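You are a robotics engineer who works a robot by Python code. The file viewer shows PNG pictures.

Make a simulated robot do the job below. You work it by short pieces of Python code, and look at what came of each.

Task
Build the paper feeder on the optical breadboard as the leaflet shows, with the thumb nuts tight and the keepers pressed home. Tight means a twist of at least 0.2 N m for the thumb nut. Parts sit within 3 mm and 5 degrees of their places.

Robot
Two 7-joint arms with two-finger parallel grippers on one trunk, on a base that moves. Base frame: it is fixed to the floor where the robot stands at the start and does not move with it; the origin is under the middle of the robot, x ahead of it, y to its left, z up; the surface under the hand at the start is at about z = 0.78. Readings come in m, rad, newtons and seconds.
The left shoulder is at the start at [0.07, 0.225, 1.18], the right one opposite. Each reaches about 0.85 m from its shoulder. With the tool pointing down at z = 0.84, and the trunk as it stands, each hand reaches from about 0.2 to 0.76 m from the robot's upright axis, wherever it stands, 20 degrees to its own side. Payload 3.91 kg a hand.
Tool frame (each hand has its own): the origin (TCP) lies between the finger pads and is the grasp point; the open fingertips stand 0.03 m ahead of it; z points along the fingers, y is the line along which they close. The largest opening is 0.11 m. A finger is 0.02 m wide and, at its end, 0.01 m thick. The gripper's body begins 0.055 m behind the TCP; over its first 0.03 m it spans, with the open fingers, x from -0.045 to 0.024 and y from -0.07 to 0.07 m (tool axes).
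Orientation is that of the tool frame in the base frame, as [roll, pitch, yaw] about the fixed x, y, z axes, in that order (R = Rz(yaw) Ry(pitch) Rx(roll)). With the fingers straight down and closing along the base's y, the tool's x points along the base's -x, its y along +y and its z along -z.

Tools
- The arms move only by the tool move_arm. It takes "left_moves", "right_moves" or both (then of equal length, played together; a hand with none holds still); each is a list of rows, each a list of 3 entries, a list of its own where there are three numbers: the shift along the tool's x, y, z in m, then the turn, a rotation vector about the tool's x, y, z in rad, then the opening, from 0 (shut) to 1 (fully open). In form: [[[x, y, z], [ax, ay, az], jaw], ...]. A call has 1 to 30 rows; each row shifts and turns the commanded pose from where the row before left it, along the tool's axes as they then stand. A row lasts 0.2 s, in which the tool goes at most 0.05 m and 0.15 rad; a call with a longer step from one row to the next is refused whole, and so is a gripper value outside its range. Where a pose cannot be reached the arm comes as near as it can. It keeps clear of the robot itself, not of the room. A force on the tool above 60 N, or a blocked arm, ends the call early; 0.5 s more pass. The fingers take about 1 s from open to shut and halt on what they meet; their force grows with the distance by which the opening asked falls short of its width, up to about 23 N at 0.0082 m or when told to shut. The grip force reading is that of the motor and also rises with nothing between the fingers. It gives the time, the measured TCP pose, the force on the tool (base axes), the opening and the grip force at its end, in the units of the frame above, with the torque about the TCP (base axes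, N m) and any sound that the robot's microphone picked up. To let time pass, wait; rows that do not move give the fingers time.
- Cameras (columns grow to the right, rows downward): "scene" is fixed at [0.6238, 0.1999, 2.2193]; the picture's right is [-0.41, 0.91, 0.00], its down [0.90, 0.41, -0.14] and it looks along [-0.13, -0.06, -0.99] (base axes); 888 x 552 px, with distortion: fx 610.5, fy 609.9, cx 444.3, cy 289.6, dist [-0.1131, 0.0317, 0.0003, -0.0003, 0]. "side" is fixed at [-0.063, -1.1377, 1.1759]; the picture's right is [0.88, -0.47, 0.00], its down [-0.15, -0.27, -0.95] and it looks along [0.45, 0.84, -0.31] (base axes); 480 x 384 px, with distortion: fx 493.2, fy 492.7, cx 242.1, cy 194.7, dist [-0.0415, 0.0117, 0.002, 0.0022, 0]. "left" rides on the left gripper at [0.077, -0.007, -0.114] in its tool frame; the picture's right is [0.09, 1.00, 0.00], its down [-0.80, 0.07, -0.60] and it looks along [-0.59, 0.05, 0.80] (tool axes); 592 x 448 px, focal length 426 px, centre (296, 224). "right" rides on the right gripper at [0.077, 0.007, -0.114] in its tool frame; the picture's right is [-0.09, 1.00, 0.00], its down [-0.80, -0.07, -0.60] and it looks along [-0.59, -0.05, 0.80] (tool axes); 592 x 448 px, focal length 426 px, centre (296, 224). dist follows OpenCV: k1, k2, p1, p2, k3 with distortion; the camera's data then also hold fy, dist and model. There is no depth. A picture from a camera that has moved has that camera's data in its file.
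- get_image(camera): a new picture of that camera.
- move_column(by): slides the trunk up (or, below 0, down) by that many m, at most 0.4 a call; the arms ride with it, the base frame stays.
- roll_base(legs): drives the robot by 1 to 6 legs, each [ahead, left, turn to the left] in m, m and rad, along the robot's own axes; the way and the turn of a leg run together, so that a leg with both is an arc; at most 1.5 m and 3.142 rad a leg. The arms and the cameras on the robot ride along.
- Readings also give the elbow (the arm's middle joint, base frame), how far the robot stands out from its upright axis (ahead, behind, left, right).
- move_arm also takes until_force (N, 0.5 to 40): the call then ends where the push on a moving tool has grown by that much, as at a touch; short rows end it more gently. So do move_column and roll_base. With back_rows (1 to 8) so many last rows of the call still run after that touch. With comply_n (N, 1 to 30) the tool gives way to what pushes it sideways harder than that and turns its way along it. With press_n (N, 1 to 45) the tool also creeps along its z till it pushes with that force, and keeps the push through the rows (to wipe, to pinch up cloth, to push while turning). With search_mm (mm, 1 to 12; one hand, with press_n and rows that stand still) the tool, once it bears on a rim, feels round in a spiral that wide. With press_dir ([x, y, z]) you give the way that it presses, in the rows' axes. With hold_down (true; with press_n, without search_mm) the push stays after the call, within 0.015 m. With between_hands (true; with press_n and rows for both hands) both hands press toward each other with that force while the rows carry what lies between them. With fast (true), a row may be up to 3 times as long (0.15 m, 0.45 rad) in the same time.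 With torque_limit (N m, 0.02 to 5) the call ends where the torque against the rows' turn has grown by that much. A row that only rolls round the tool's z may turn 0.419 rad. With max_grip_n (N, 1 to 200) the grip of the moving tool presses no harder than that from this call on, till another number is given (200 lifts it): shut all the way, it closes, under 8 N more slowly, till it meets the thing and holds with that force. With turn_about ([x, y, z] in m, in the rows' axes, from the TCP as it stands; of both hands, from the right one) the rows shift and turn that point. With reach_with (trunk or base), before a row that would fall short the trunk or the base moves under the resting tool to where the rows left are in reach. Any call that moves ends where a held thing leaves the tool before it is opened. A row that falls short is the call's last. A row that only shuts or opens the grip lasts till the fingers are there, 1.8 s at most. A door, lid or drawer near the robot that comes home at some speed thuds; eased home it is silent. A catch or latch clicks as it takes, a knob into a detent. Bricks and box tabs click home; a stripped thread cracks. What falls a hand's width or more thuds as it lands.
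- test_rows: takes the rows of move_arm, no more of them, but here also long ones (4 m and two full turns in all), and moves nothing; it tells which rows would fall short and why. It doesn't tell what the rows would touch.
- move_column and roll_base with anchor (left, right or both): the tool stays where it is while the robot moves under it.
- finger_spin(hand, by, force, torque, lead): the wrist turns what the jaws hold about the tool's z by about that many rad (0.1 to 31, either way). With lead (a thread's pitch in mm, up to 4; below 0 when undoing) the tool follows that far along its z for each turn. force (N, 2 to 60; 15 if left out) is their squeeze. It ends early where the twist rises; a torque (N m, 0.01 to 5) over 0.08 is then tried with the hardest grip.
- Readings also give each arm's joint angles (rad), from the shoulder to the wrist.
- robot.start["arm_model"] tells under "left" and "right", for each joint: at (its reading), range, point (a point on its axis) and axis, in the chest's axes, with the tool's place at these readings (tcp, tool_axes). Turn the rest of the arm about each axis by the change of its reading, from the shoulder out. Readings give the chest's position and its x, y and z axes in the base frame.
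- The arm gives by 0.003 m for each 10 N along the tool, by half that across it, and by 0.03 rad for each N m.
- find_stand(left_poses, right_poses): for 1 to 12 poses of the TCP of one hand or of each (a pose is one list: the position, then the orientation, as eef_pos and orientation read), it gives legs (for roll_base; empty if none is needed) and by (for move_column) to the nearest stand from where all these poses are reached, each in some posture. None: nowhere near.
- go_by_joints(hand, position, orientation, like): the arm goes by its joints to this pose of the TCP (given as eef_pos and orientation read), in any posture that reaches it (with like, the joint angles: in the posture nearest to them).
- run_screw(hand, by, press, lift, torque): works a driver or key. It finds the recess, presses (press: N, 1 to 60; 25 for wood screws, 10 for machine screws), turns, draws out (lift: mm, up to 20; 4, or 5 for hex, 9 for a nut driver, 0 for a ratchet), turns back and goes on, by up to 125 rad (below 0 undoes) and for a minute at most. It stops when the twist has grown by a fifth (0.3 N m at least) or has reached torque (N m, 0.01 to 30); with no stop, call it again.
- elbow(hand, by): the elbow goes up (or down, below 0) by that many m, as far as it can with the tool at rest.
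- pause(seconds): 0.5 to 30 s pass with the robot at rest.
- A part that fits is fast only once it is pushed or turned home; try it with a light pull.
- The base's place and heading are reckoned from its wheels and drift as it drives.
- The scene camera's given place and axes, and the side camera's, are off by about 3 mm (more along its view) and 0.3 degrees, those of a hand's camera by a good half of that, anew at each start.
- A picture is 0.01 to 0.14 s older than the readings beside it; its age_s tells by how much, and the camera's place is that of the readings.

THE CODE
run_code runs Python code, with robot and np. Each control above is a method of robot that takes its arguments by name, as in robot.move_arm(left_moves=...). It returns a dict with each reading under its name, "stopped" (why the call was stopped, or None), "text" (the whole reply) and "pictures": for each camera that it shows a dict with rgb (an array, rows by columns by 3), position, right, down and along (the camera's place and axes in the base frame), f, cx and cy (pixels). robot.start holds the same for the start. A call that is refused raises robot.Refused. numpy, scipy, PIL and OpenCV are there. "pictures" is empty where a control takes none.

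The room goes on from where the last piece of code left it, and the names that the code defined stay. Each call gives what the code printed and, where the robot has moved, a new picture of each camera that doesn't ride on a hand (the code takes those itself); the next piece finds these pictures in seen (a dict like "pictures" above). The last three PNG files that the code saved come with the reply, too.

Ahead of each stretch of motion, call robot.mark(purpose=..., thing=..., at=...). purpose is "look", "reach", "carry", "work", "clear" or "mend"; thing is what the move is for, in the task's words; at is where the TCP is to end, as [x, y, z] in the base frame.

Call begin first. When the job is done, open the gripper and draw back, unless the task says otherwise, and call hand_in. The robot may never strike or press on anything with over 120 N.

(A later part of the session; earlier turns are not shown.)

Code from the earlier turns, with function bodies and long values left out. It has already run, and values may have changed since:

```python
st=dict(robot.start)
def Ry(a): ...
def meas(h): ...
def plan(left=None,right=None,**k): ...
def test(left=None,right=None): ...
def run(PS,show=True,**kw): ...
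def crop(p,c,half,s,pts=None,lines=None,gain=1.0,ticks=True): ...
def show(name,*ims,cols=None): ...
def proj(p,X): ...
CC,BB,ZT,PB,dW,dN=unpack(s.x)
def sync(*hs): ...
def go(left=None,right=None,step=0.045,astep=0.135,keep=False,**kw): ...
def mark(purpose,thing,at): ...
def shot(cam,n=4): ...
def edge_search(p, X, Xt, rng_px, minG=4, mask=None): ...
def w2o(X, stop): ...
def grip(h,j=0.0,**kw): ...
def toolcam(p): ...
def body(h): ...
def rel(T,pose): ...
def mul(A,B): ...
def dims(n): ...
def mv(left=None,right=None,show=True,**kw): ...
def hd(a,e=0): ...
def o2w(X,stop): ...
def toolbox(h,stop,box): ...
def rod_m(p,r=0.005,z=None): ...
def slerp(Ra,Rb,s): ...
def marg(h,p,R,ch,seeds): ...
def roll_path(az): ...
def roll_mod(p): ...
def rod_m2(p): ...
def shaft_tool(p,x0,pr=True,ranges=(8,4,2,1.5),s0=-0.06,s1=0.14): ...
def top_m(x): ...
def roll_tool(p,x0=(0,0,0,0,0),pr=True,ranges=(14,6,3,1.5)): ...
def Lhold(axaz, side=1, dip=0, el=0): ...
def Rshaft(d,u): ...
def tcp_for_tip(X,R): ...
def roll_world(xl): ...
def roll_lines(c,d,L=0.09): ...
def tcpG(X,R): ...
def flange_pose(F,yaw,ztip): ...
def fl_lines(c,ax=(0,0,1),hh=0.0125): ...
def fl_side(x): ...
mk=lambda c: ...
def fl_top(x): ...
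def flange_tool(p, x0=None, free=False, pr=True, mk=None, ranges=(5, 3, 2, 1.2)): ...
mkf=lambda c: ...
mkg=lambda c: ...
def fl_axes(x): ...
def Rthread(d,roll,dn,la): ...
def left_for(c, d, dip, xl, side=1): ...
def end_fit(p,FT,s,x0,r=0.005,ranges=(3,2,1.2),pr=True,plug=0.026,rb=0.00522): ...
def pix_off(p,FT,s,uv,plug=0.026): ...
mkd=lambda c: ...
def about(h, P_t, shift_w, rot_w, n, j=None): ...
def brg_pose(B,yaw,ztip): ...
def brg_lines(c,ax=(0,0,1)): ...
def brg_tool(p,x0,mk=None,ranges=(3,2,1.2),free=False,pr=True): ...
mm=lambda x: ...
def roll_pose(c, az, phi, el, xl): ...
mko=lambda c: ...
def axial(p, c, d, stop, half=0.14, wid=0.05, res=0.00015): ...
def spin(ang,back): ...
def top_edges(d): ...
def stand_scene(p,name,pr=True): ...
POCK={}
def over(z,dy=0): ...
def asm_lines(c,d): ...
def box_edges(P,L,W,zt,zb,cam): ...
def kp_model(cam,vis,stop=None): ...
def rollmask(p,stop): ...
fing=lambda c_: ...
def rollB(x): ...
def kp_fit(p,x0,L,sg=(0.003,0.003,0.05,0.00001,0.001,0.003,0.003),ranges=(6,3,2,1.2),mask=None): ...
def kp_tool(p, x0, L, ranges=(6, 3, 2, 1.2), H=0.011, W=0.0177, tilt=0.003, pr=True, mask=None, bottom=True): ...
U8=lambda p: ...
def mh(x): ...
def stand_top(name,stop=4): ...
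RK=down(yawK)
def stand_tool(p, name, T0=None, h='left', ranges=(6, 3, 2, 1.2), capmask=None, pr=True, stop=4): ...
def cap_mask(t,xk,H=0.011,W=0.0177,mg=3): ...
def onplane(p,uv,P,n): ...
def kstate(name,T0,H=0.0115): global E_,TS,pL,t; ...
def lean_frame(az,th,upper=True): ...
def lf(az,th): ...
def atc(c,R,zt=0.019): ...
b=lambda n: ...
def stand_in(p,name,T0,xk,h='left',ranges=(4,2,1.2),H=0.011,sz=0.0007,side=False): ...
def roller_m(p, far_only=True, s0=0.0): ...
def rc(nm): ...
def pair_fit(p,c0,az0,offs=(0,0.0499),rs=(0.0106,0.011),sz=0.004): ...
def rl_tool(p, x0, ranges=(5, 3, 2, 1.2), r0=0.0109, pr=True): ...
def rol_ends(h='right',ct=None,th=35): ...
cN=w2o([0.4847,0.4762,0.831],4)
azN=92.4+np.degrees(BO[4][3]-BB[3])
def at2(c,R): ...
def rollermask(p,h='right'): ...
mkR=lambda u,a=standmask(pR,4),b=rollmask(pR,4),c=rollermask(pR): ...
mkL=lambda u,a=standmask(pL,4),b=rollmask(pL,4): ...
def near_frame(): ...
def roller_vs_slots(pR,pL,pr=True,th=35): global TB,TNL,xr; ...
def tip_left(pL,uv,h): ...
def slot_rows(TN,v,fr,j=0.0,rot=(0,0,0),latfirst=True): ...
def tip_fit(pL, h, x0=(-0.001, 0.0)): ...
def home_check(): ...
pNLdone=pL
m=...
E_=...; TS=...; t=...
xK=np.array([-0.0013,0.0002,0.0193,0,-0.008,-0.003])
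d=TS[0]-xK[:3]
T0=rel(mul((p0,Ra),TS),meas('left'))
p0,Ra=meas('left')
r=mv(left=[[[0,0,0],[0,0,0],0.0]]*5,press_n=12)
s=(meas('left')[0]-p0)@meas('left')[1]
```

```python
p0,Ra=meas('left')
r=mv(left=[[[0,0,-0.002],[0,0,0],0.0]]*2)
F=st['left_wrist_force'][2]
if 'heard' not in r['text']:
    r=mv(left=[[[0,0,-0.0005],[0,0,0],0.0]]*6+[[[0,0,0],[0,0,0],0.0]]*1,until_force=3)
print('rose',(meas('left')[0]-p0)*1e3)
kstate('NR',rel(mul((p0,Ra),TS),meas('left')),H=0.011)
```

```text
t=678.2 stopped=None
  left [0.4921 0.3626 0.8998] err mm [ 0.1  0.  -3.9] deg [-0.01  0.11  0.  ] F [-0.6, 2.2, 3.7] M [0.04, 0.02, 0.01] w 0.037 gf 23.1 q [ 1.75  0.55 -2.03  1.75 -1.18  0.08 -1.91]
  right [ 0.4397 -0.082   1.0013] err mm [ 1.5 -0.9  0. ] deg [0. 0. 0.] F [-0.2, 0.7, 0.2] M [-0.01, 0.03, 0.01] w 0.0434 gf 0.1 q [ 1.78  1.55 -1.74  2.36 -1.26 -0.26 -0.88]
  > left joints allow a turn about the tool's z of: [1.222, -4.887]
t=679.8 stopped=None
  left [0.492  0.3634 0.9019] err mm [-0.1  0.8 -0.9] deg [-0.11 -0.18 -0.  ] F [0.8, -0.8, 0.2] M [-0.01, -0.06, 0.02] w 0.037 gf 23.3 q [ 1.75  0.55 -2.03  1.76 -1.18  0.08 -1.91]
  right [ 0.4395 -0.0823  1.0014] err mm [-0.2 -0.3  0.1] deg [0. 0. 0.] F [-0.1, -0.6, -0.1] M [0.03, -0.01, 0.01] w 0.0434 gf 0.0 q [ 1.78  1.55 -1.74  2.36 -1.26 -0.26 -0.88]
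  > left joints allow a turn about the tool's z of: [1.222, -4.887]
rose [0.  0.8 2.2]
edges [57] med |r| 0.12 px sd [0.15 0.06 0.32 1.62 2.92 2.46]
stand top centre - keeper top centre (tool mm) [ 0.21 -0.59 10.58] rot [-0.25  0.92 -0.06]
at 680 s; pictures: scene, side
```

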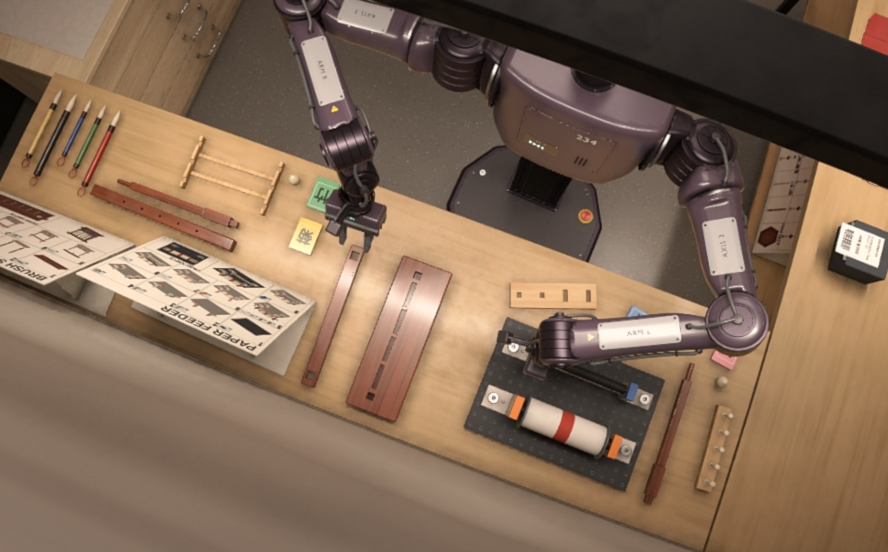

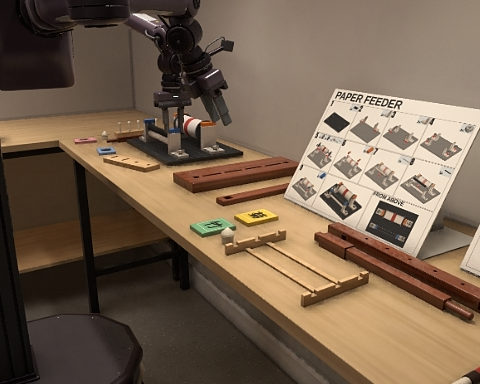

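```python
p0,Ra=meas('left')
r=mv(left=[[[0,0,-0.0024],[0,0,0],0.0]]*2+[[[0,0,0],[0,0,0],0.0]])
kstate('NR',rel(mul((p0,Ra),TS),meas('left')),H=0.011)
p0,Ra=meas('left')
r=mv(left=[[[0,0,0],[0,0,0],0.0]]*7,press_n=7)
print('sank',(meas('left')[0]-p0)*1e3)
kstate('NR',rel(mul((p0,Ra),TS),meas('left')),H=0.011)
show('a.png',crop(t,(300,125),(95,75),6,pts=m(xK)[0],gain=1.3))
```

```text
t=680.6 stopped=None
  left [0.4925 0.3629 0.9052] err mm [ 0.5 -0.5 -1.5] deg [0.1  0.18 0.17] F [-1.2, 0.5, -0.4] M [0.01, -0.04, 0.04] w 0.037 gf 23.1 q [ 1.76  0.55 -2.03  1.76 -1.2   0.08 -1.91]
  right [ 0.4394 -0.0822  1.0014] err mm [-0.1  0.1  0. ] deg [ 0.01 -0.06  0.  ] F [0.5, -0.3, -0.7] M [0.01, 0.01, -0.04] w 0.0434 gf 0.0 q [ 1.78  1.55 -1.74  2.36 -1.26 -0.26 -0.88]
  > left joints allow a turn about the tool's z of: [1.222, -4.887]
edges [70] med |r| 0.17 px sd [0.12 0.06 0.28 1.74 1.82 2.58]
stand top centre - keeper top centre (tool mm) [ 0.33 -0.19 15.5 ] rot [-0.13  0.67 -0.05]
t=682.2 stopped=None
  left [0.4919 0.3636 0.8995] err mm [-0.6  0.7 -5.7] deg [-0.12  0.11 -0.11] F [0.6, 1.8, 6.6] M [-0.05, 0.05, 0.01] w 0.037 gf 22.8 q [ 1.74  0.55 -2.03  1.75 -1.18  0.08 -1.91]
  right [ 0.4393 -0.0819  1.0012] err mm [-0.1  0.3 -0.2] deg [ 0.01 -0.06  0.06] F [0.9, 0.0, -0.6] M [0.01, -0.01, -0.03] w 0.0434 gf 0.1 q [ 1.78  1.55 -1.74  2.36 -1.26 -0.26 -0.88]
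  > left joints allow a turn about the tool's z of: [1.222, -4.887]
  > heard: snap
sank [-0.6  0.7 -5.7]
edges [57] med |r| 0.12 px sd [0.19 0.06 0.36 1.75 4.2  2.66]
stand top centre - keeper top centre (tool mm) [ 0.38 -0.29  8.97] rot [-0.07  0.92 -0.  ]
at 682 s; pictures: scene, side, a.png
```

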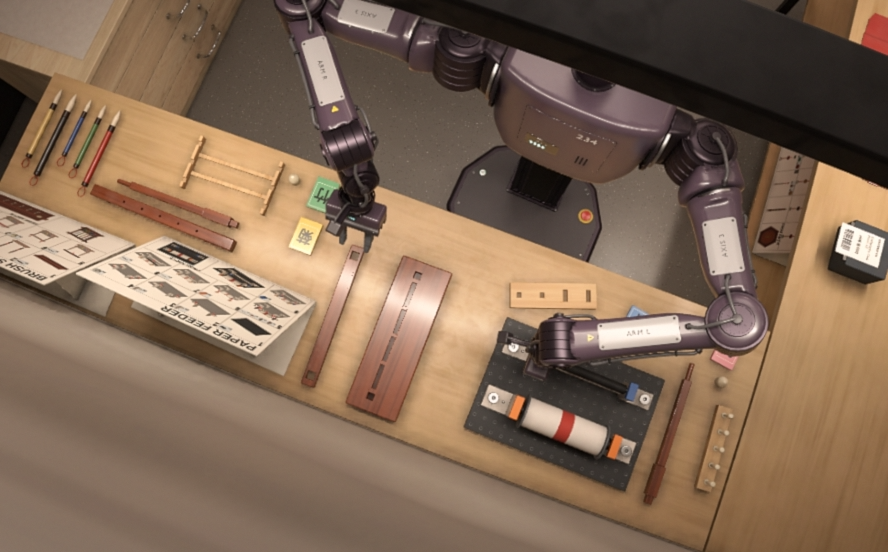

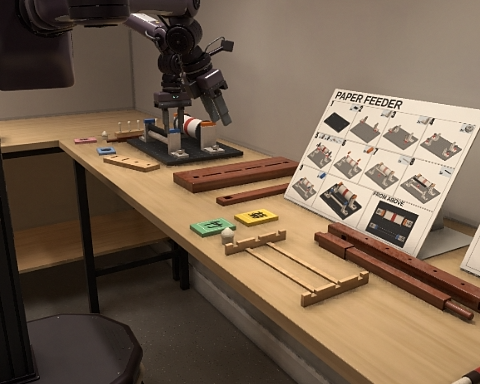

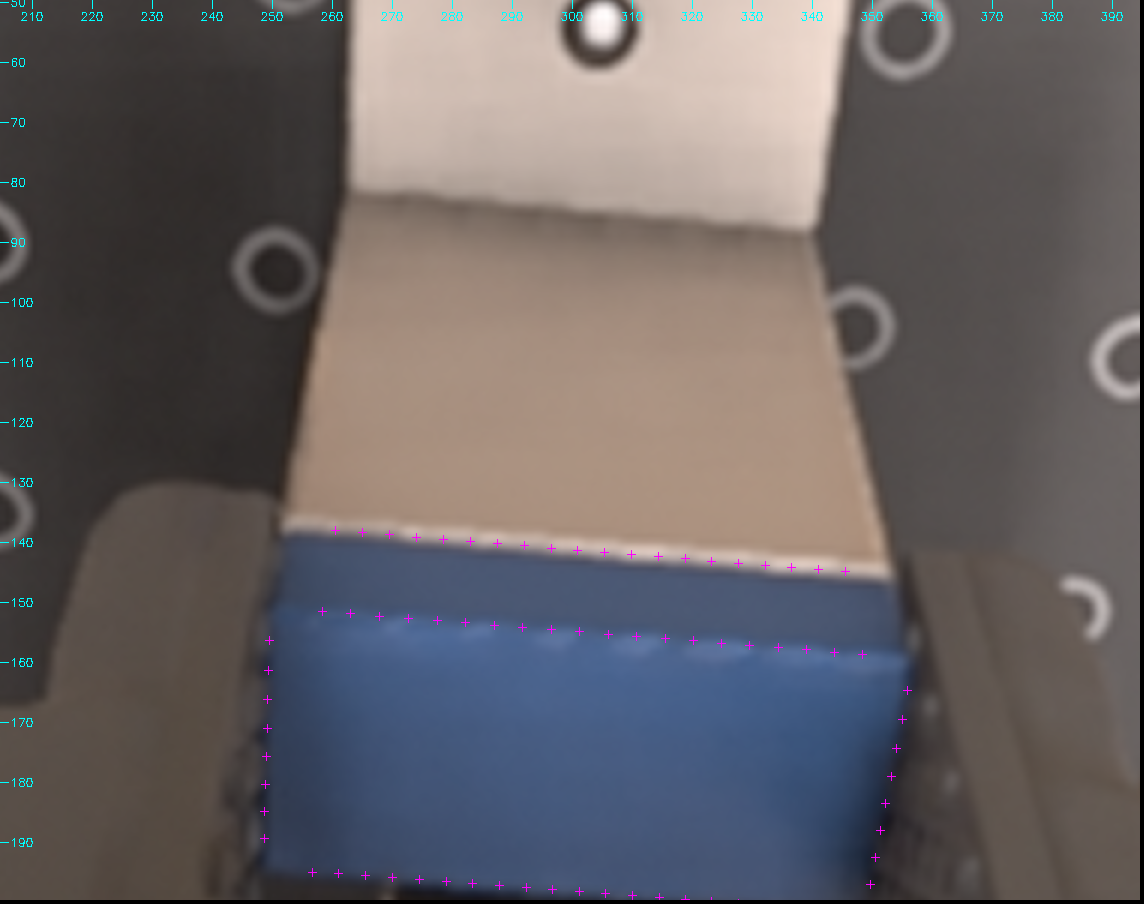

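```python
p,R=meas('left')
mark('clear','blue keeper',p+[0,0,0.035])
r=mv(left=[[[0,0,0],[0,0,0],0.49],[[0,0,-0.014],[0,0,0],0.49],[[0,0,-0.023],[0,0,0],0.49]])
pL=shot('left');pNRdone=pL
show('a.png',crop(pNRdone,(300,115),(55,45),8,gain=1.3),crop(pNLdone,(300,115),(55,45),8,gain=1.3))
```

```text
t=683.9 stopped=None
  left [0.4925 0.3627 0.934 ] err mm [ 0.6 -0.7 -2.5] deg [ 0.06 -0.05  0.06] F [-0.1, 0.3, -0.2] M [0.03, 0.01, -0.03] w 0.0543 gf 0.1 q [ 1.81  0.57 -1.99  1.79 -1.25  0.13 -1.9 ]
  right [ 0.4398 -0.0822  1.0013] err mm [ 0.5 -0.3  0.1] deg [-0.05 -0.06 -0.25] F [0.2, 0.9, -0.1] M [0.0, 0.01, 0.01] w 0.0434 gf 0.1 q [ 1.78  1.55 -1.74  2.36 -1.26 -0.26 -0.88]
  > left joints allow a turn about the tool's z of: [1.222, -4.887]
at 684 s; pictures: scene, side, a.png
```

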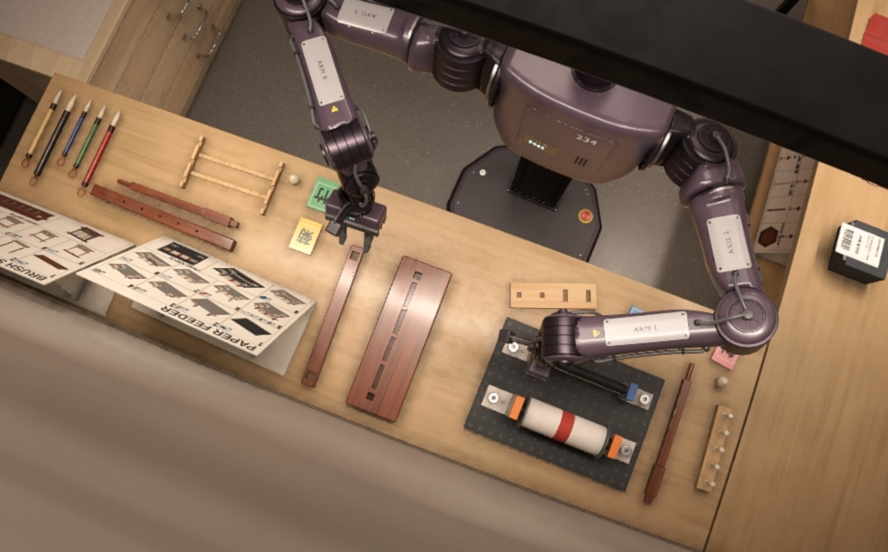

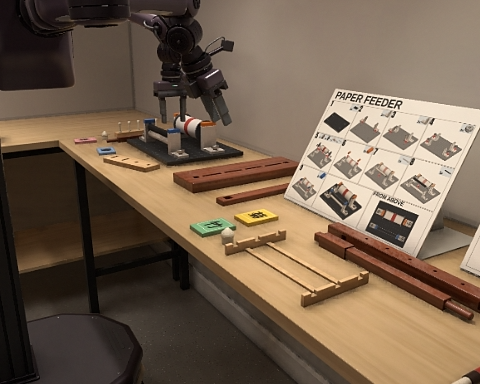

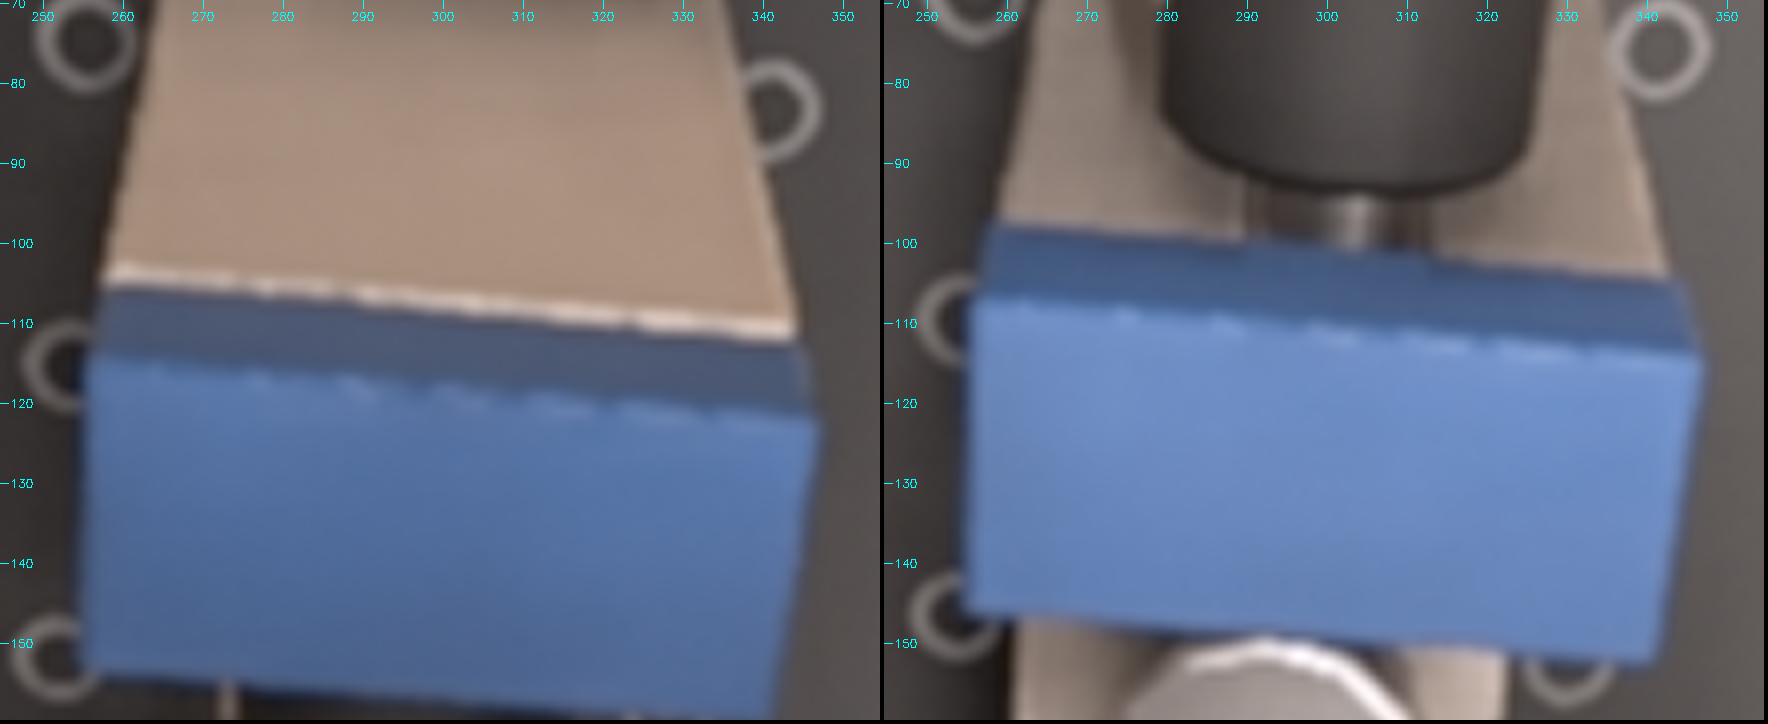

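```python
sync();g=np.array([0.4834,0.5935,0.9006])
wl=[((0.489,0.46,0.942),RK,0.49),(g+[0,-0.02,0.036],RK,0.49),(g+[0,0,0.026],RK,0.49,0.025),(g+[0,0,0.011],RK,0.49,0.015)]
r=test(left=wl)
if 'every row' in r['text']:
    mark('mend','blue keeper',g)
    r=go(left=wl)
    pL=shot('left')
    p,R=meas('left'); x0=np.r_[(g-p)@R+[-0.0005,0,0.0201],0,0,0]
    def kp_best(pL,x0,L=0.0374):
        best=None
        for dx in(-0.003,-0.0015,0.0,0.0015,0.003):
            x_,t,m=kp_tool(pL,x0+[dx,0,0,0,0,0],L,ranges=(6,3,2,1.2),pr=False)
            n=len(edge_search(t,*m(x_),1.0,4,body('left'))[0])
            if best is None or n>best[0]:best=(n,x_)
        print(best[0],np.round(best[1][:3]*1e3,2),np.degrees(best[1][3:]));return best[1],t,m
    xt,t,m=kp_best(pL,x0)
    show('a.png',crop(t,(300,130),(80,65),7,pts=m(xt)[0],gain=1.3))
```

```text
every row is in reach
t=686.5 stopped=None
  left [0.4827 0.5918 0.9096] err mm [-0.7 -1.7 -2. ] deg [-0.35  0.13 -0.  ] F [-0.9, 0.2, 0.2] M [0.0, 0.01, 0.04] w 0.0543 gf 0.0 q [ 1.88  1.11 -2.17  1.73 -1.23  0.09 -2.52]
  right [ 0.4399 -0.081   1.0016] err mm [0.1 1.2 0.3] deg [-0.06  0.05  0.15] F [0.6, 0.3, -0.8] M [-0.03, 0.01, 0.01] w 0.0434 gf 0.1 q [ 1.78  1.55 -1.74  2.36 -1.26 -0.26 -0.88]
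  > left joints allow a turn about the tool's z of: [0.524, -5.585]
75 [ 1.3  -1.47 29.68] [ 0.0086 -0.3508 -0.2637]
at 687 s; pictures: scene, side, a.png
```

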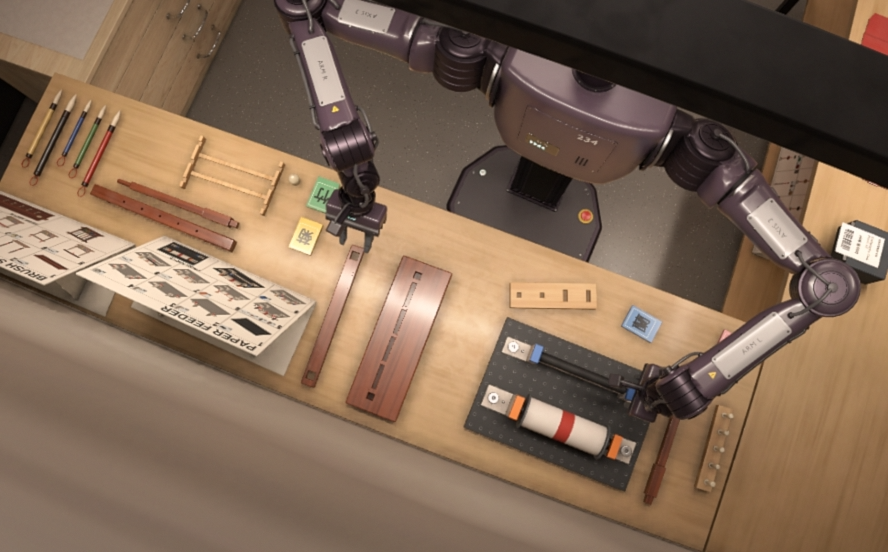

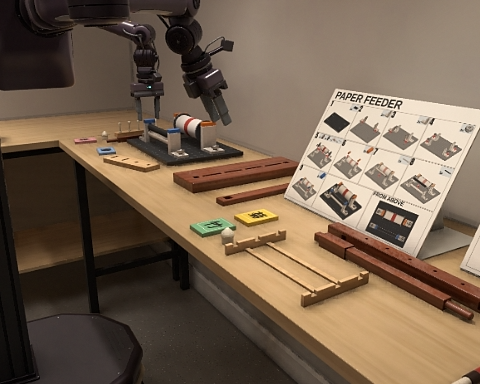

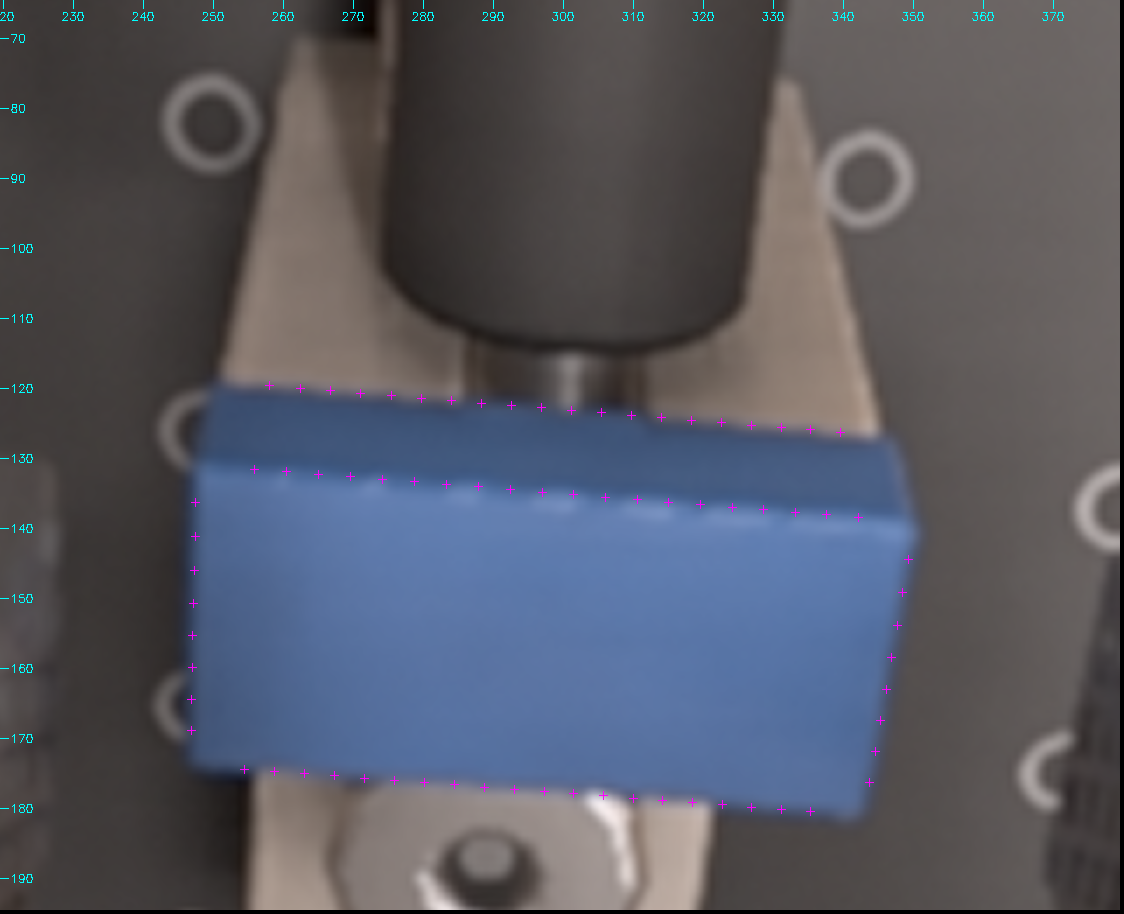

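```python
r=mv(left=[[[xt[0]+0.0004,xt[1]*0.8,0.005],[0,0,0],0.46],[[0,0,xt[2]-0.0205-0.005],[0,0,0],0.42]],until_force=5)
pL=shot('left');x1,t,m=kp_best(pL,np.array([-0.0005,0,0.0205,0,0,0]))
if abs(x1[1])<0.0015 and abs(x1[0])<0.003 and 0.0187<x1[2]<0.023:
    r=grip('left',0.0)
    pL=shot('left');x2,t,m=kp_best(pL,x1*[1,0,1,0,0,0])
    p0=meas('left')[0]
    r=mv(left=[[[0,0,-0.0006],[0,0,0],0.0]]*3+[[[0,0,-0.0012],[0,0,0],0.0]]*4+[[[0,0,0],[0,0,0],0.0]],until_force=3)
    print('rose',(meas('left')[0]-p0)*1e3)
    pL=shot('left');x3,t,m=kp_best(pL,x2*[1,0,1,0,0,0])
    xK=np.array([x3[0],0.0002,x3[2],0,-0.008,x3[5]])
    show('a.png',crop(t,(300,130),(80,75),6,pts=m(xK)[0],gain=1.3))
```

```text
t=687.5 stopped=None
  left [0.4848 0.5915 0.902 ] err mm [0.9 1.4 1.6] deg [-0.01  0.17 -0.06] F [0.7, 0.0, 0.4] M [0.01, 0.01, 0.01] w 0.0461 gf 0.1 q [ 1.86  1.09 -2.17  1.71 -1.21  0.09 -2.52]
  right [ 0.4397 -0.0809  1.0016] err mm [-0.2  0.1  0. ] deg [0. 0. 0.] F [0.3, -0.6, -0.2] M [0.01, -0.01, 0.0] w 0.0434 gf 0.1 q [ 1.78  1.55 -1.74  2.36 -1.26 -0.26 -0.88]
  > left joints allow a turn about the tool's z of: [0.524, -5.585]
76 [ 0.28  1.48 21.72] [ 0.0177 -0.4848 -0.3217]
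t=688.6 stopped=None
  left [0.4833 0.5909 0.9003] err mm [-0.6  0.8 -0.1] deg [ 0.27  0.3  -0.12] F [-3.3, -0.5, 0.1] M [-0.06, 0.09, 0.02] w 0.0371 gf 23.0 q [ 1.86  1.09 -2.17  1.7  -1.21  0.09 -2.52]
  right [ 0.4397 -0.081   1.0016] err mm [-0.2  0.   0. ] deg [0. 0. 0.] F [0.0, -0.3, 0.2] M [-0.02, 0.02, 0.0] w 0.0434 gf 0.1 q [ 1.78  1.55 -1.74  2.36 -1.26 -0.26 -0.88]
  > left joints allow a turn about the tool's z of: [0.524, -5.585]
74 [-0.66  0.21 21.8 ] [ 0.0209 -0.4986  0.1456]
t=690.4 stopped=None
  left [0.4831 0.5909 0.9063] err mm [-0.2 -0.  -0.6] deg [0. 0. 0.] F [-2.4, 0.1, -1.3] M [0.04, 0.16, 0.01] w 0.0371 gf 23.0 q [ 1.87  1.09 -2.17  1.71 -1.23  0.09 -2.52]
  right [ 0.4396 -0.0809  1.0017] err mm [-0.1  0.1  0.1] deg [0. 0. 0.] F [0.2, -0.6, 0.5] M [-0.02, 0.03, -0.01] w 0.0434 gf 0.1 q [ 1.78  1.55 -1.74  2.36 -1.26 -0.26 -0.88]
  > left joints allow a turn about the tool's z of: [0.524, -5.585]
rose [-0.2  0.   6. ]
73 [ 0.31 -0.42 19.99] [-0.0015 -0.1022  0.2456]
at 690 s; pictures: scene, side, a.png
```

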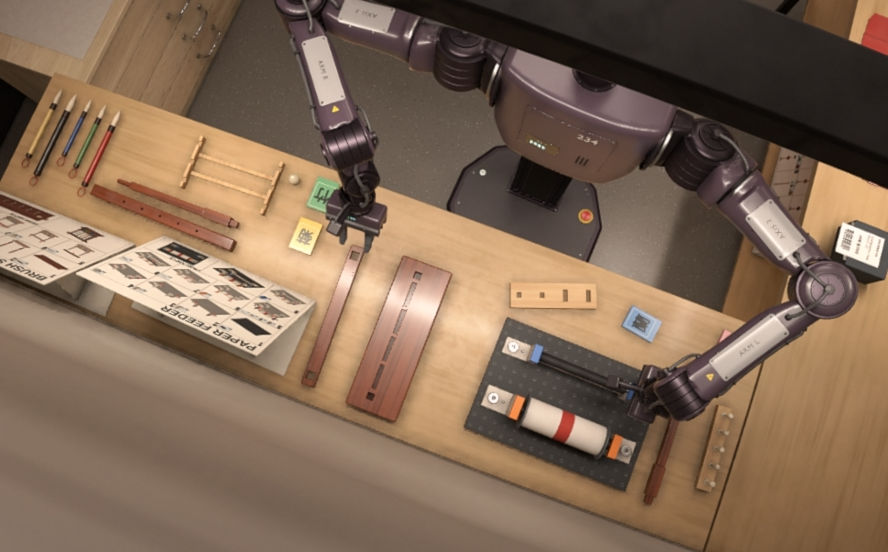

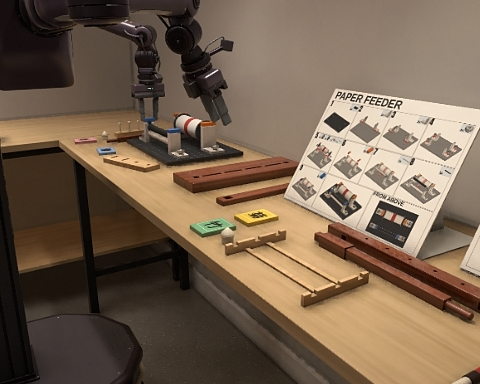

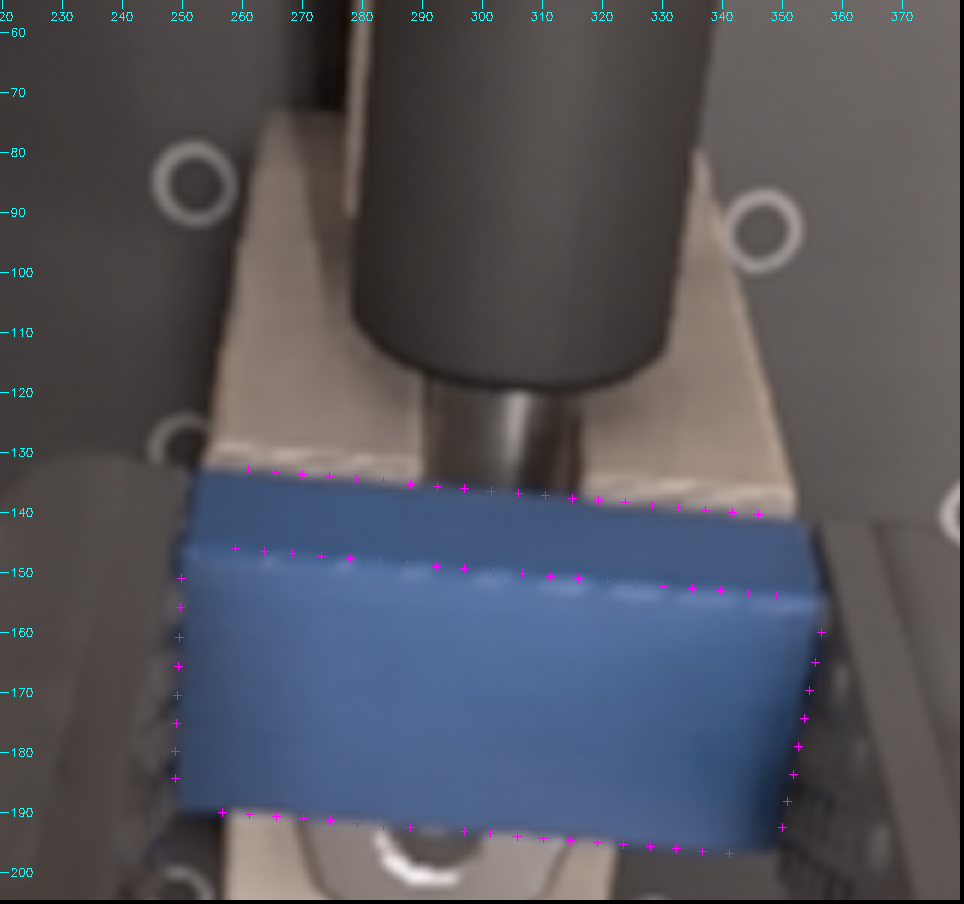

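```python
p0=meas('left')[0]
r=mv(left=[[[-0.0017,0.0003,-0.0007],[0,0,0],0.0],[[0,0,0],[0,0,0],0.0]])
r=mv(left=[[[0,0,0],[0,0,0],0.0]]*8,press_n=7)
print('sank',(meas('left')[0]-p0)*1e3)
pL=shot('left');t=toolcam(pL['raw'])
show('a.png',crop(t,(300,130),(80,75),6,pts=m(xK)[0],gain=1.3))
```

```text
t=691.1 stopped=None
  left [0.484  0.592  0.9082] err mm [ 1.3 -0.6  1.2] deg [-0.11 -0.12  0.  ] F [-1.6, -0.7, -0.5] M [0.0, 0.05, 0.0] w 0.0371 gf 23.0 q [ 1.87  1.1  -2.17  1.71 -1.23  0.09 -2.53]
  right [ 0.4398 -0.0811  1.0016] err mm [ 0.2 -0.2 -0.1] deg [0. 0. 0.] F [0.5, 0.4, 1.1] M [0.01, 0.02, 0.02] w 0.0434 gf 0.2 q [ 1.78  1.55 -1.74  2.36 -1.26 -0.26 -0.88]
  > left joints allow a turn about the tool's z of: [0.524, -5.585]
t=693.0 stopped=None
  left [0.4834 0.5933 0.9012] err mm [-0.6  1.3 -7. ] deg [ 0.07 -0.23  0.06] F [-5.4, 1.2, 8.7] M [0.02, -0.06, -0.01] w 0.0371 gf 23.1 q [ 1.85  1.1  -2.17  1.7  -1.21  0.08 -2.53]
  right [ 0.4386 -0.082   1.0007] err mm [-1.2 -0.9 -0.9] deg [0.1  0.01 0.05] F [-0.3, -0.2, -0.1] M [0.0, 0.04, 0.0] w 0.0434 gf 0.0 q [ 1.78  1.55 -1.74  2.36 -1.26 -0.26 -0.88]
  > left joints allow a turn about the tool's z of: [0.524, -5.585]
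  > heard: snap
sank [ 0.3  2.4 -5.1]
at 693 s; pictures: scene, side, a.png
```

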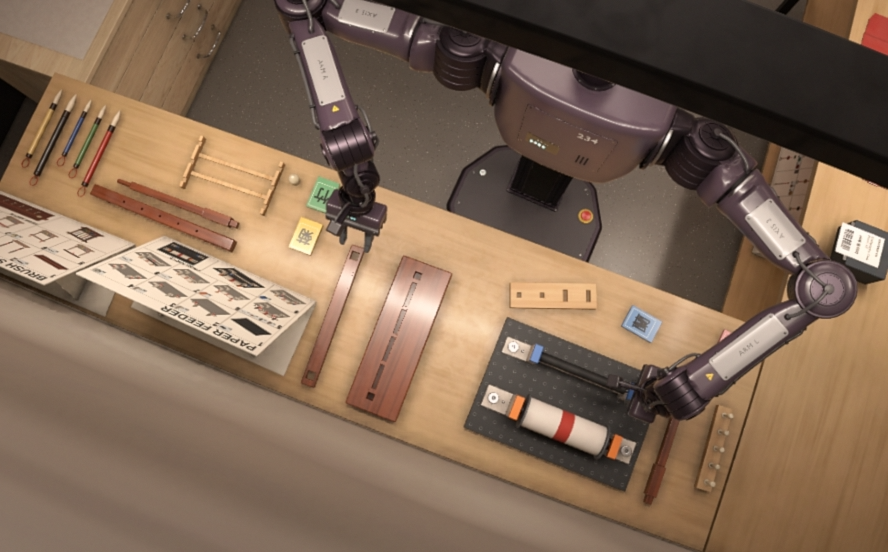

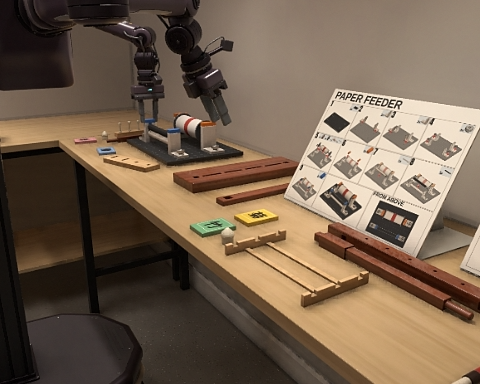

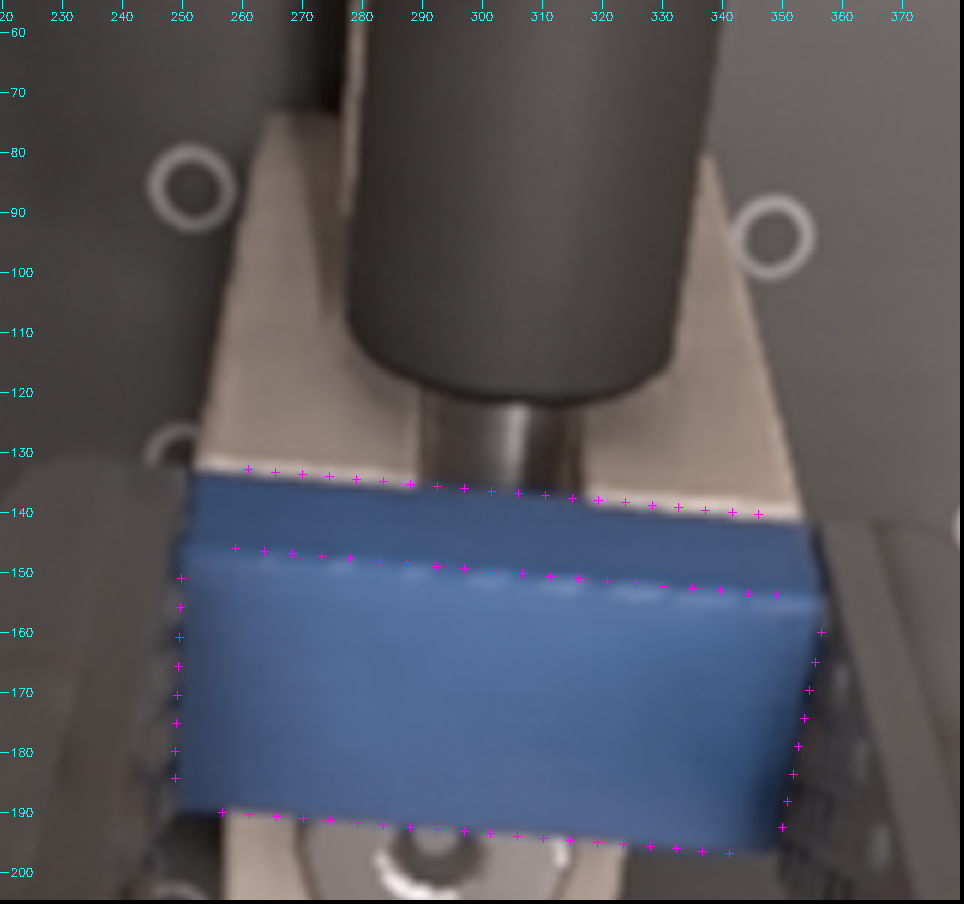

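```python
p,R=meas('left')
mark('clear','blue keeper',p+[0,0,0.037])
r=mv(left=[[[0,0,0],[0,0,0],0.49],[[0,0,-0.014],[0,0,0],0.49],[[0,0,-0.023],[0,0,0],0.49]])
pL=shot('left');pNL2=pL
show('a.png',crop(pNL2,(300,115),(55,45),8,gain=1.3),crop(pNLdone,(300,115),(55,45),8,gain=1.3))
show('b.png',crop(pL,(296,130),(296,130),2.5,gain=1.3))
```

```text
t=695.2 stopped=None
  left [0.4849 0.5936 0.9361] err mm [ 1.4  0.2 -2.1] deg [-0.    0.11 -0.  ] F [0.3, -0.2, 0.5] M [0.03, 0.03, 0.04] w 0.0539 gf 0.1 q [ 1.92  1.12 -2.13  1.73 -1.3   0.11 -2.53]
  right [ 0.4391 -0.0818  1.0008] err mm [0.5 0.2 0.1] deg [-0.1  -0.01 -0.05] F [0.4, 0.8, -0.5] M [0.06, 0.0, 0.03] w 0.0434 gf 0.0 q [ 1.78  1.55 -1.74  2.36 -1.26 -0.26 -0.88]
  > left joints allow a turn about the tool's z of: [0.524, -5.585]
at 695 s; pictures: scene, side, a.png, b.png
```

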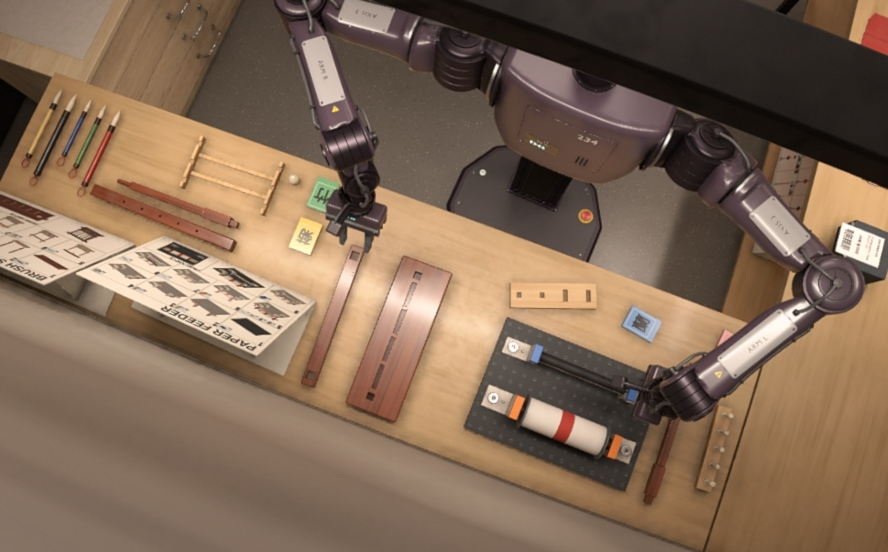

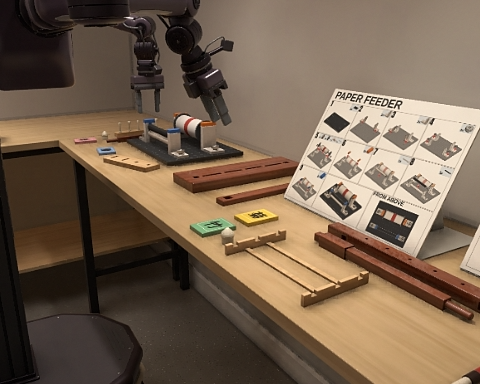

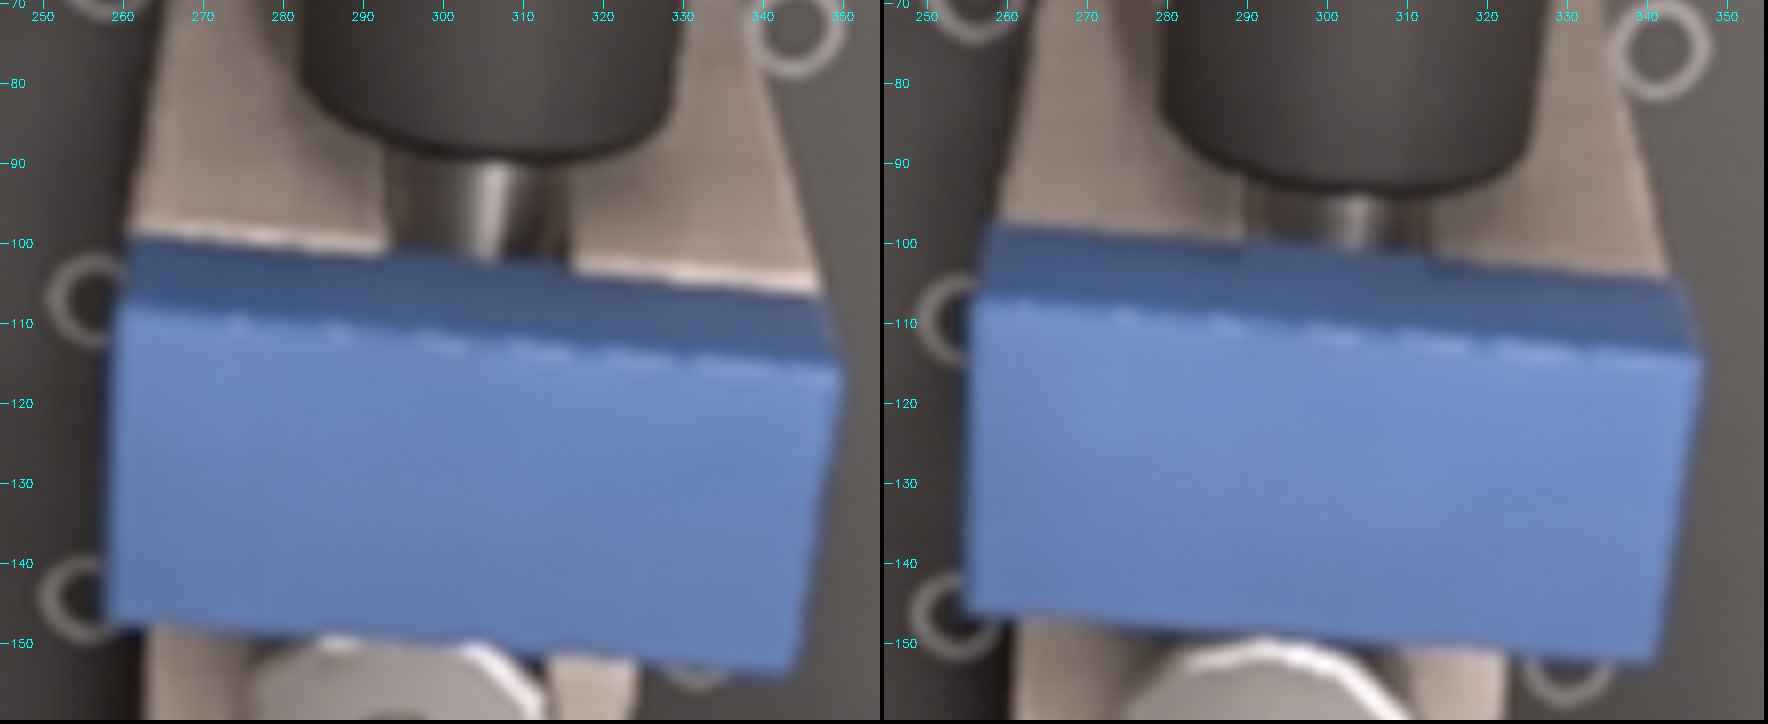

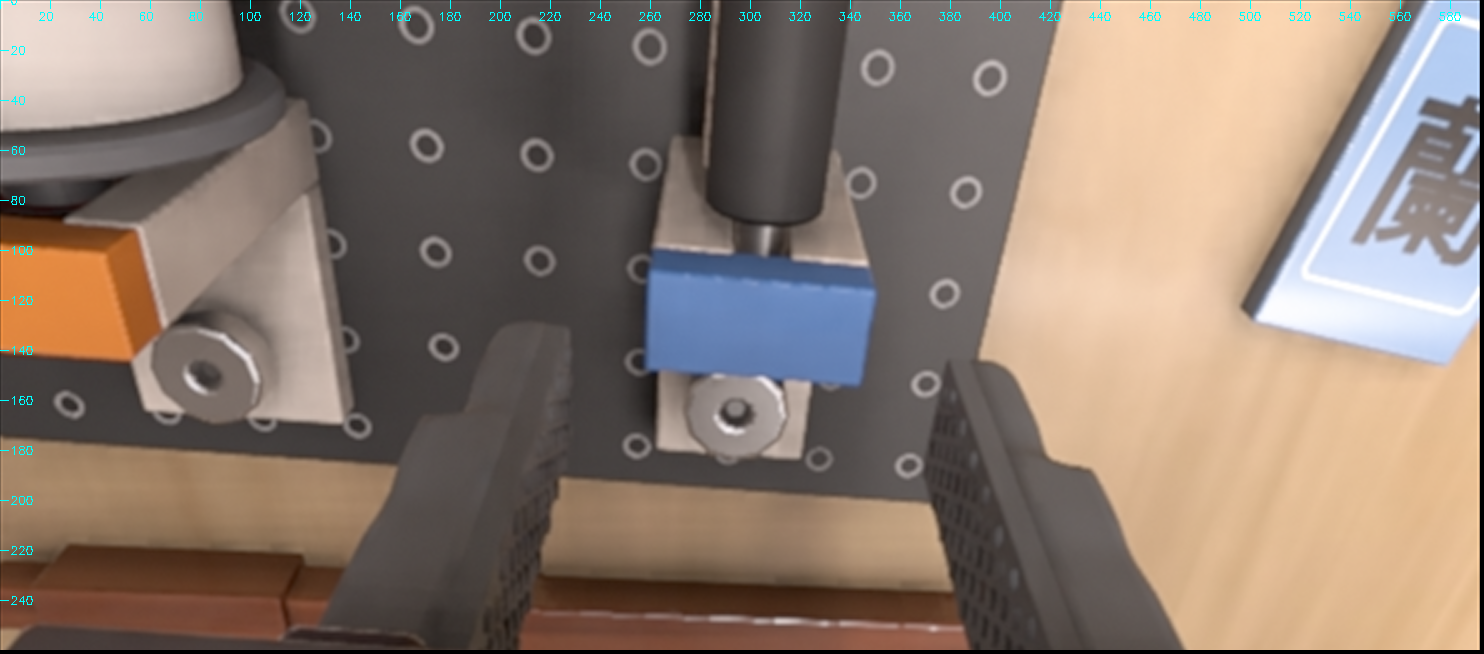

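```python
sync();p,R=meas('left')
wl=[(p+[-0.02,0.01,0.05],R,0.7),((0.37,0.66,1.06),lf(azN-180+15,15),1.0)]
r=test(left=wl)
if 'every row' in r['text']:
    mark('clear','paper feeder',[0.37,0.66,1.06])
    PS=plan(wl,None);n=len(PS['left']);pr_,Rr_=meas('right')
    PS['right']=[(pr_,Rr_,0.4+0.6*(i+1)/n) for i in range(n)]
    r=run(PS)
    pS=shot('scene',8);pD=shot('side',8);pL=shot('left')
    show('a.png',crop(pS,proj(pS,BB[:3]+[0,0,0.03]),(115,100),5,gain=1.3))
    cF=w2o(np.r_[(POCK['FL']+POCK['FR'])[:2]/2,0.857],4)
    show('b.png',axial(pS,np.array([cN[0],cN[1],0.8565]),hd(azN),4,half=0.16,wid=0.035,res=0.00019),axial(pS,cF,hd(azN),4,half=0.16,wid=0.05,res=0.00019),cols=1)
    show('c.png',crop(pD,proj(pD,BB[:3]+[0,0,0.04]),(65,45),7,gain=1.2),crop(pD,(372,195),(75,50),6.3,gain=1.0))
```

```text
left hand would fall short: row 2 (row 2: joint 3, 5 at its end (1 is at the shoulder); short by 0.079 m and 0.209 rad; another posture of the arm reaches the last pose; with reach_with the robot looks for a place from which the rows are in reach)
at 695 s; pictures: scene, side
```

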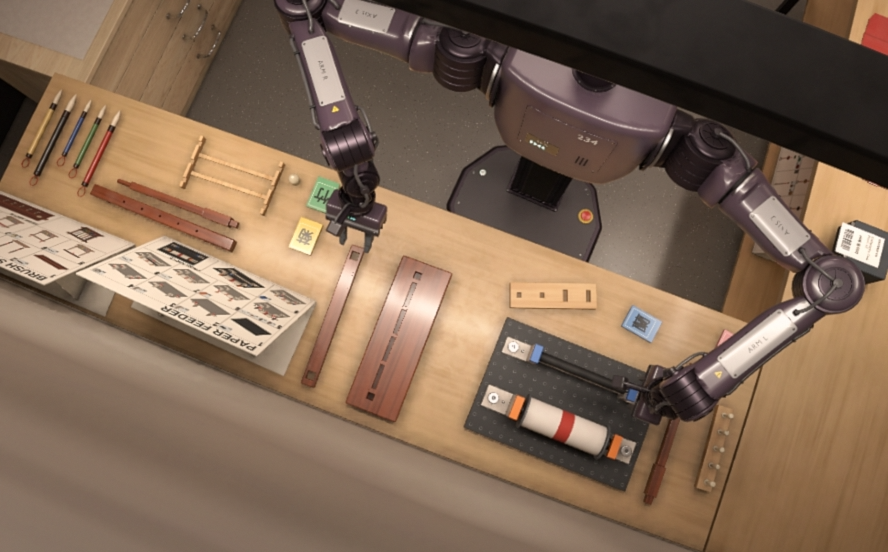

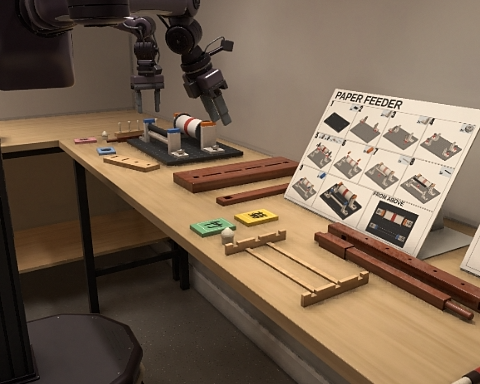

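```python
sync();p,R=meas('left');ok=None
for P_,tl in (((0.39,0.64,1.03),20),((0.40,0.63,1.02),15),((0.40,0.62,1.0),10)):
    Rn=Ry(-np.radians(tl))@R
    wl=[(p+[-0.015,0.008,0.04],slerp(R,Rn,0.3),0.7),(P_,Rn,1.0)]
    r=test(left=wl)
    if 'every row' in r['text']: ok=P_;break
if ok:
    mark('clear','paper feeder',ok)
    PS=plan(wl,None);n=len(PS['left']);pr_,Rr_=meas('right')
    PS['right']=[(pr_,Rr_,0.4+0.6*(i+1)/n) for i in range(n)]
    r=run(PS)
    pS=shot('scene',8);pD=shot('side',8);pL=shot('left')
    show('a.png',crop(pS,proj(pS,BB[:3]+[0,0,0.03]),(115,100),5,gain=1.3))
    cF=w2o(np.r_[(POCK['FL']+POCK['FR'])[:2]/2,0.857],4)
    show('b.png',axial(pS,np.array([cN[0],cN[1],0.8565]),hd(azN),4,half=0.16,wid=0.035,res=0.00019),axial(pS,cF,hd(azN),4,half=0.16,wid=0.05,res=0.00019),cols=1)
    show('c.png',crop(pD,proj(pD,BB[:3]+[0,0,0.04]),(65,45),7,gain=1.2),crop(pD,(372,195),(75,50),6.3,gain=1.0))
```

```text
every row is in reach
t=698.3 stopped=None
  left [0.3863 0.6375 1.0276] err mm [-3.7 -2.5 -2.4] deg [ 0.04 -0.25 -0.05] F [-0.3, 0.4, -0.4] M [0.0, 0.03, 0.02] w 0.1099 gf 0.1 q [ 1.67  1.84 -1.5   2.27 -1.39 -0.06 -2.68]
  right [ 0.4384 -0.0815  1.0003] err mm [-0.7  0.3 -0.5] deg [0.13 0.24 0.07] F [-0.4, 0.7, -0.2] M [0.01, 0.02, 0.0] w 0.1099 gf 0.0 q [ 1.62  1.55 -1.61  2.35 -1.24 -0.27 -0.89]
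  > left joints allow a turn about the tool's z of: [0.349, -5.585]
  > right joints allow a turn about the tool's z of: [3.84, -2.094]
at 698 s; pictures: scene, side, a.png, b.png, c.png
```

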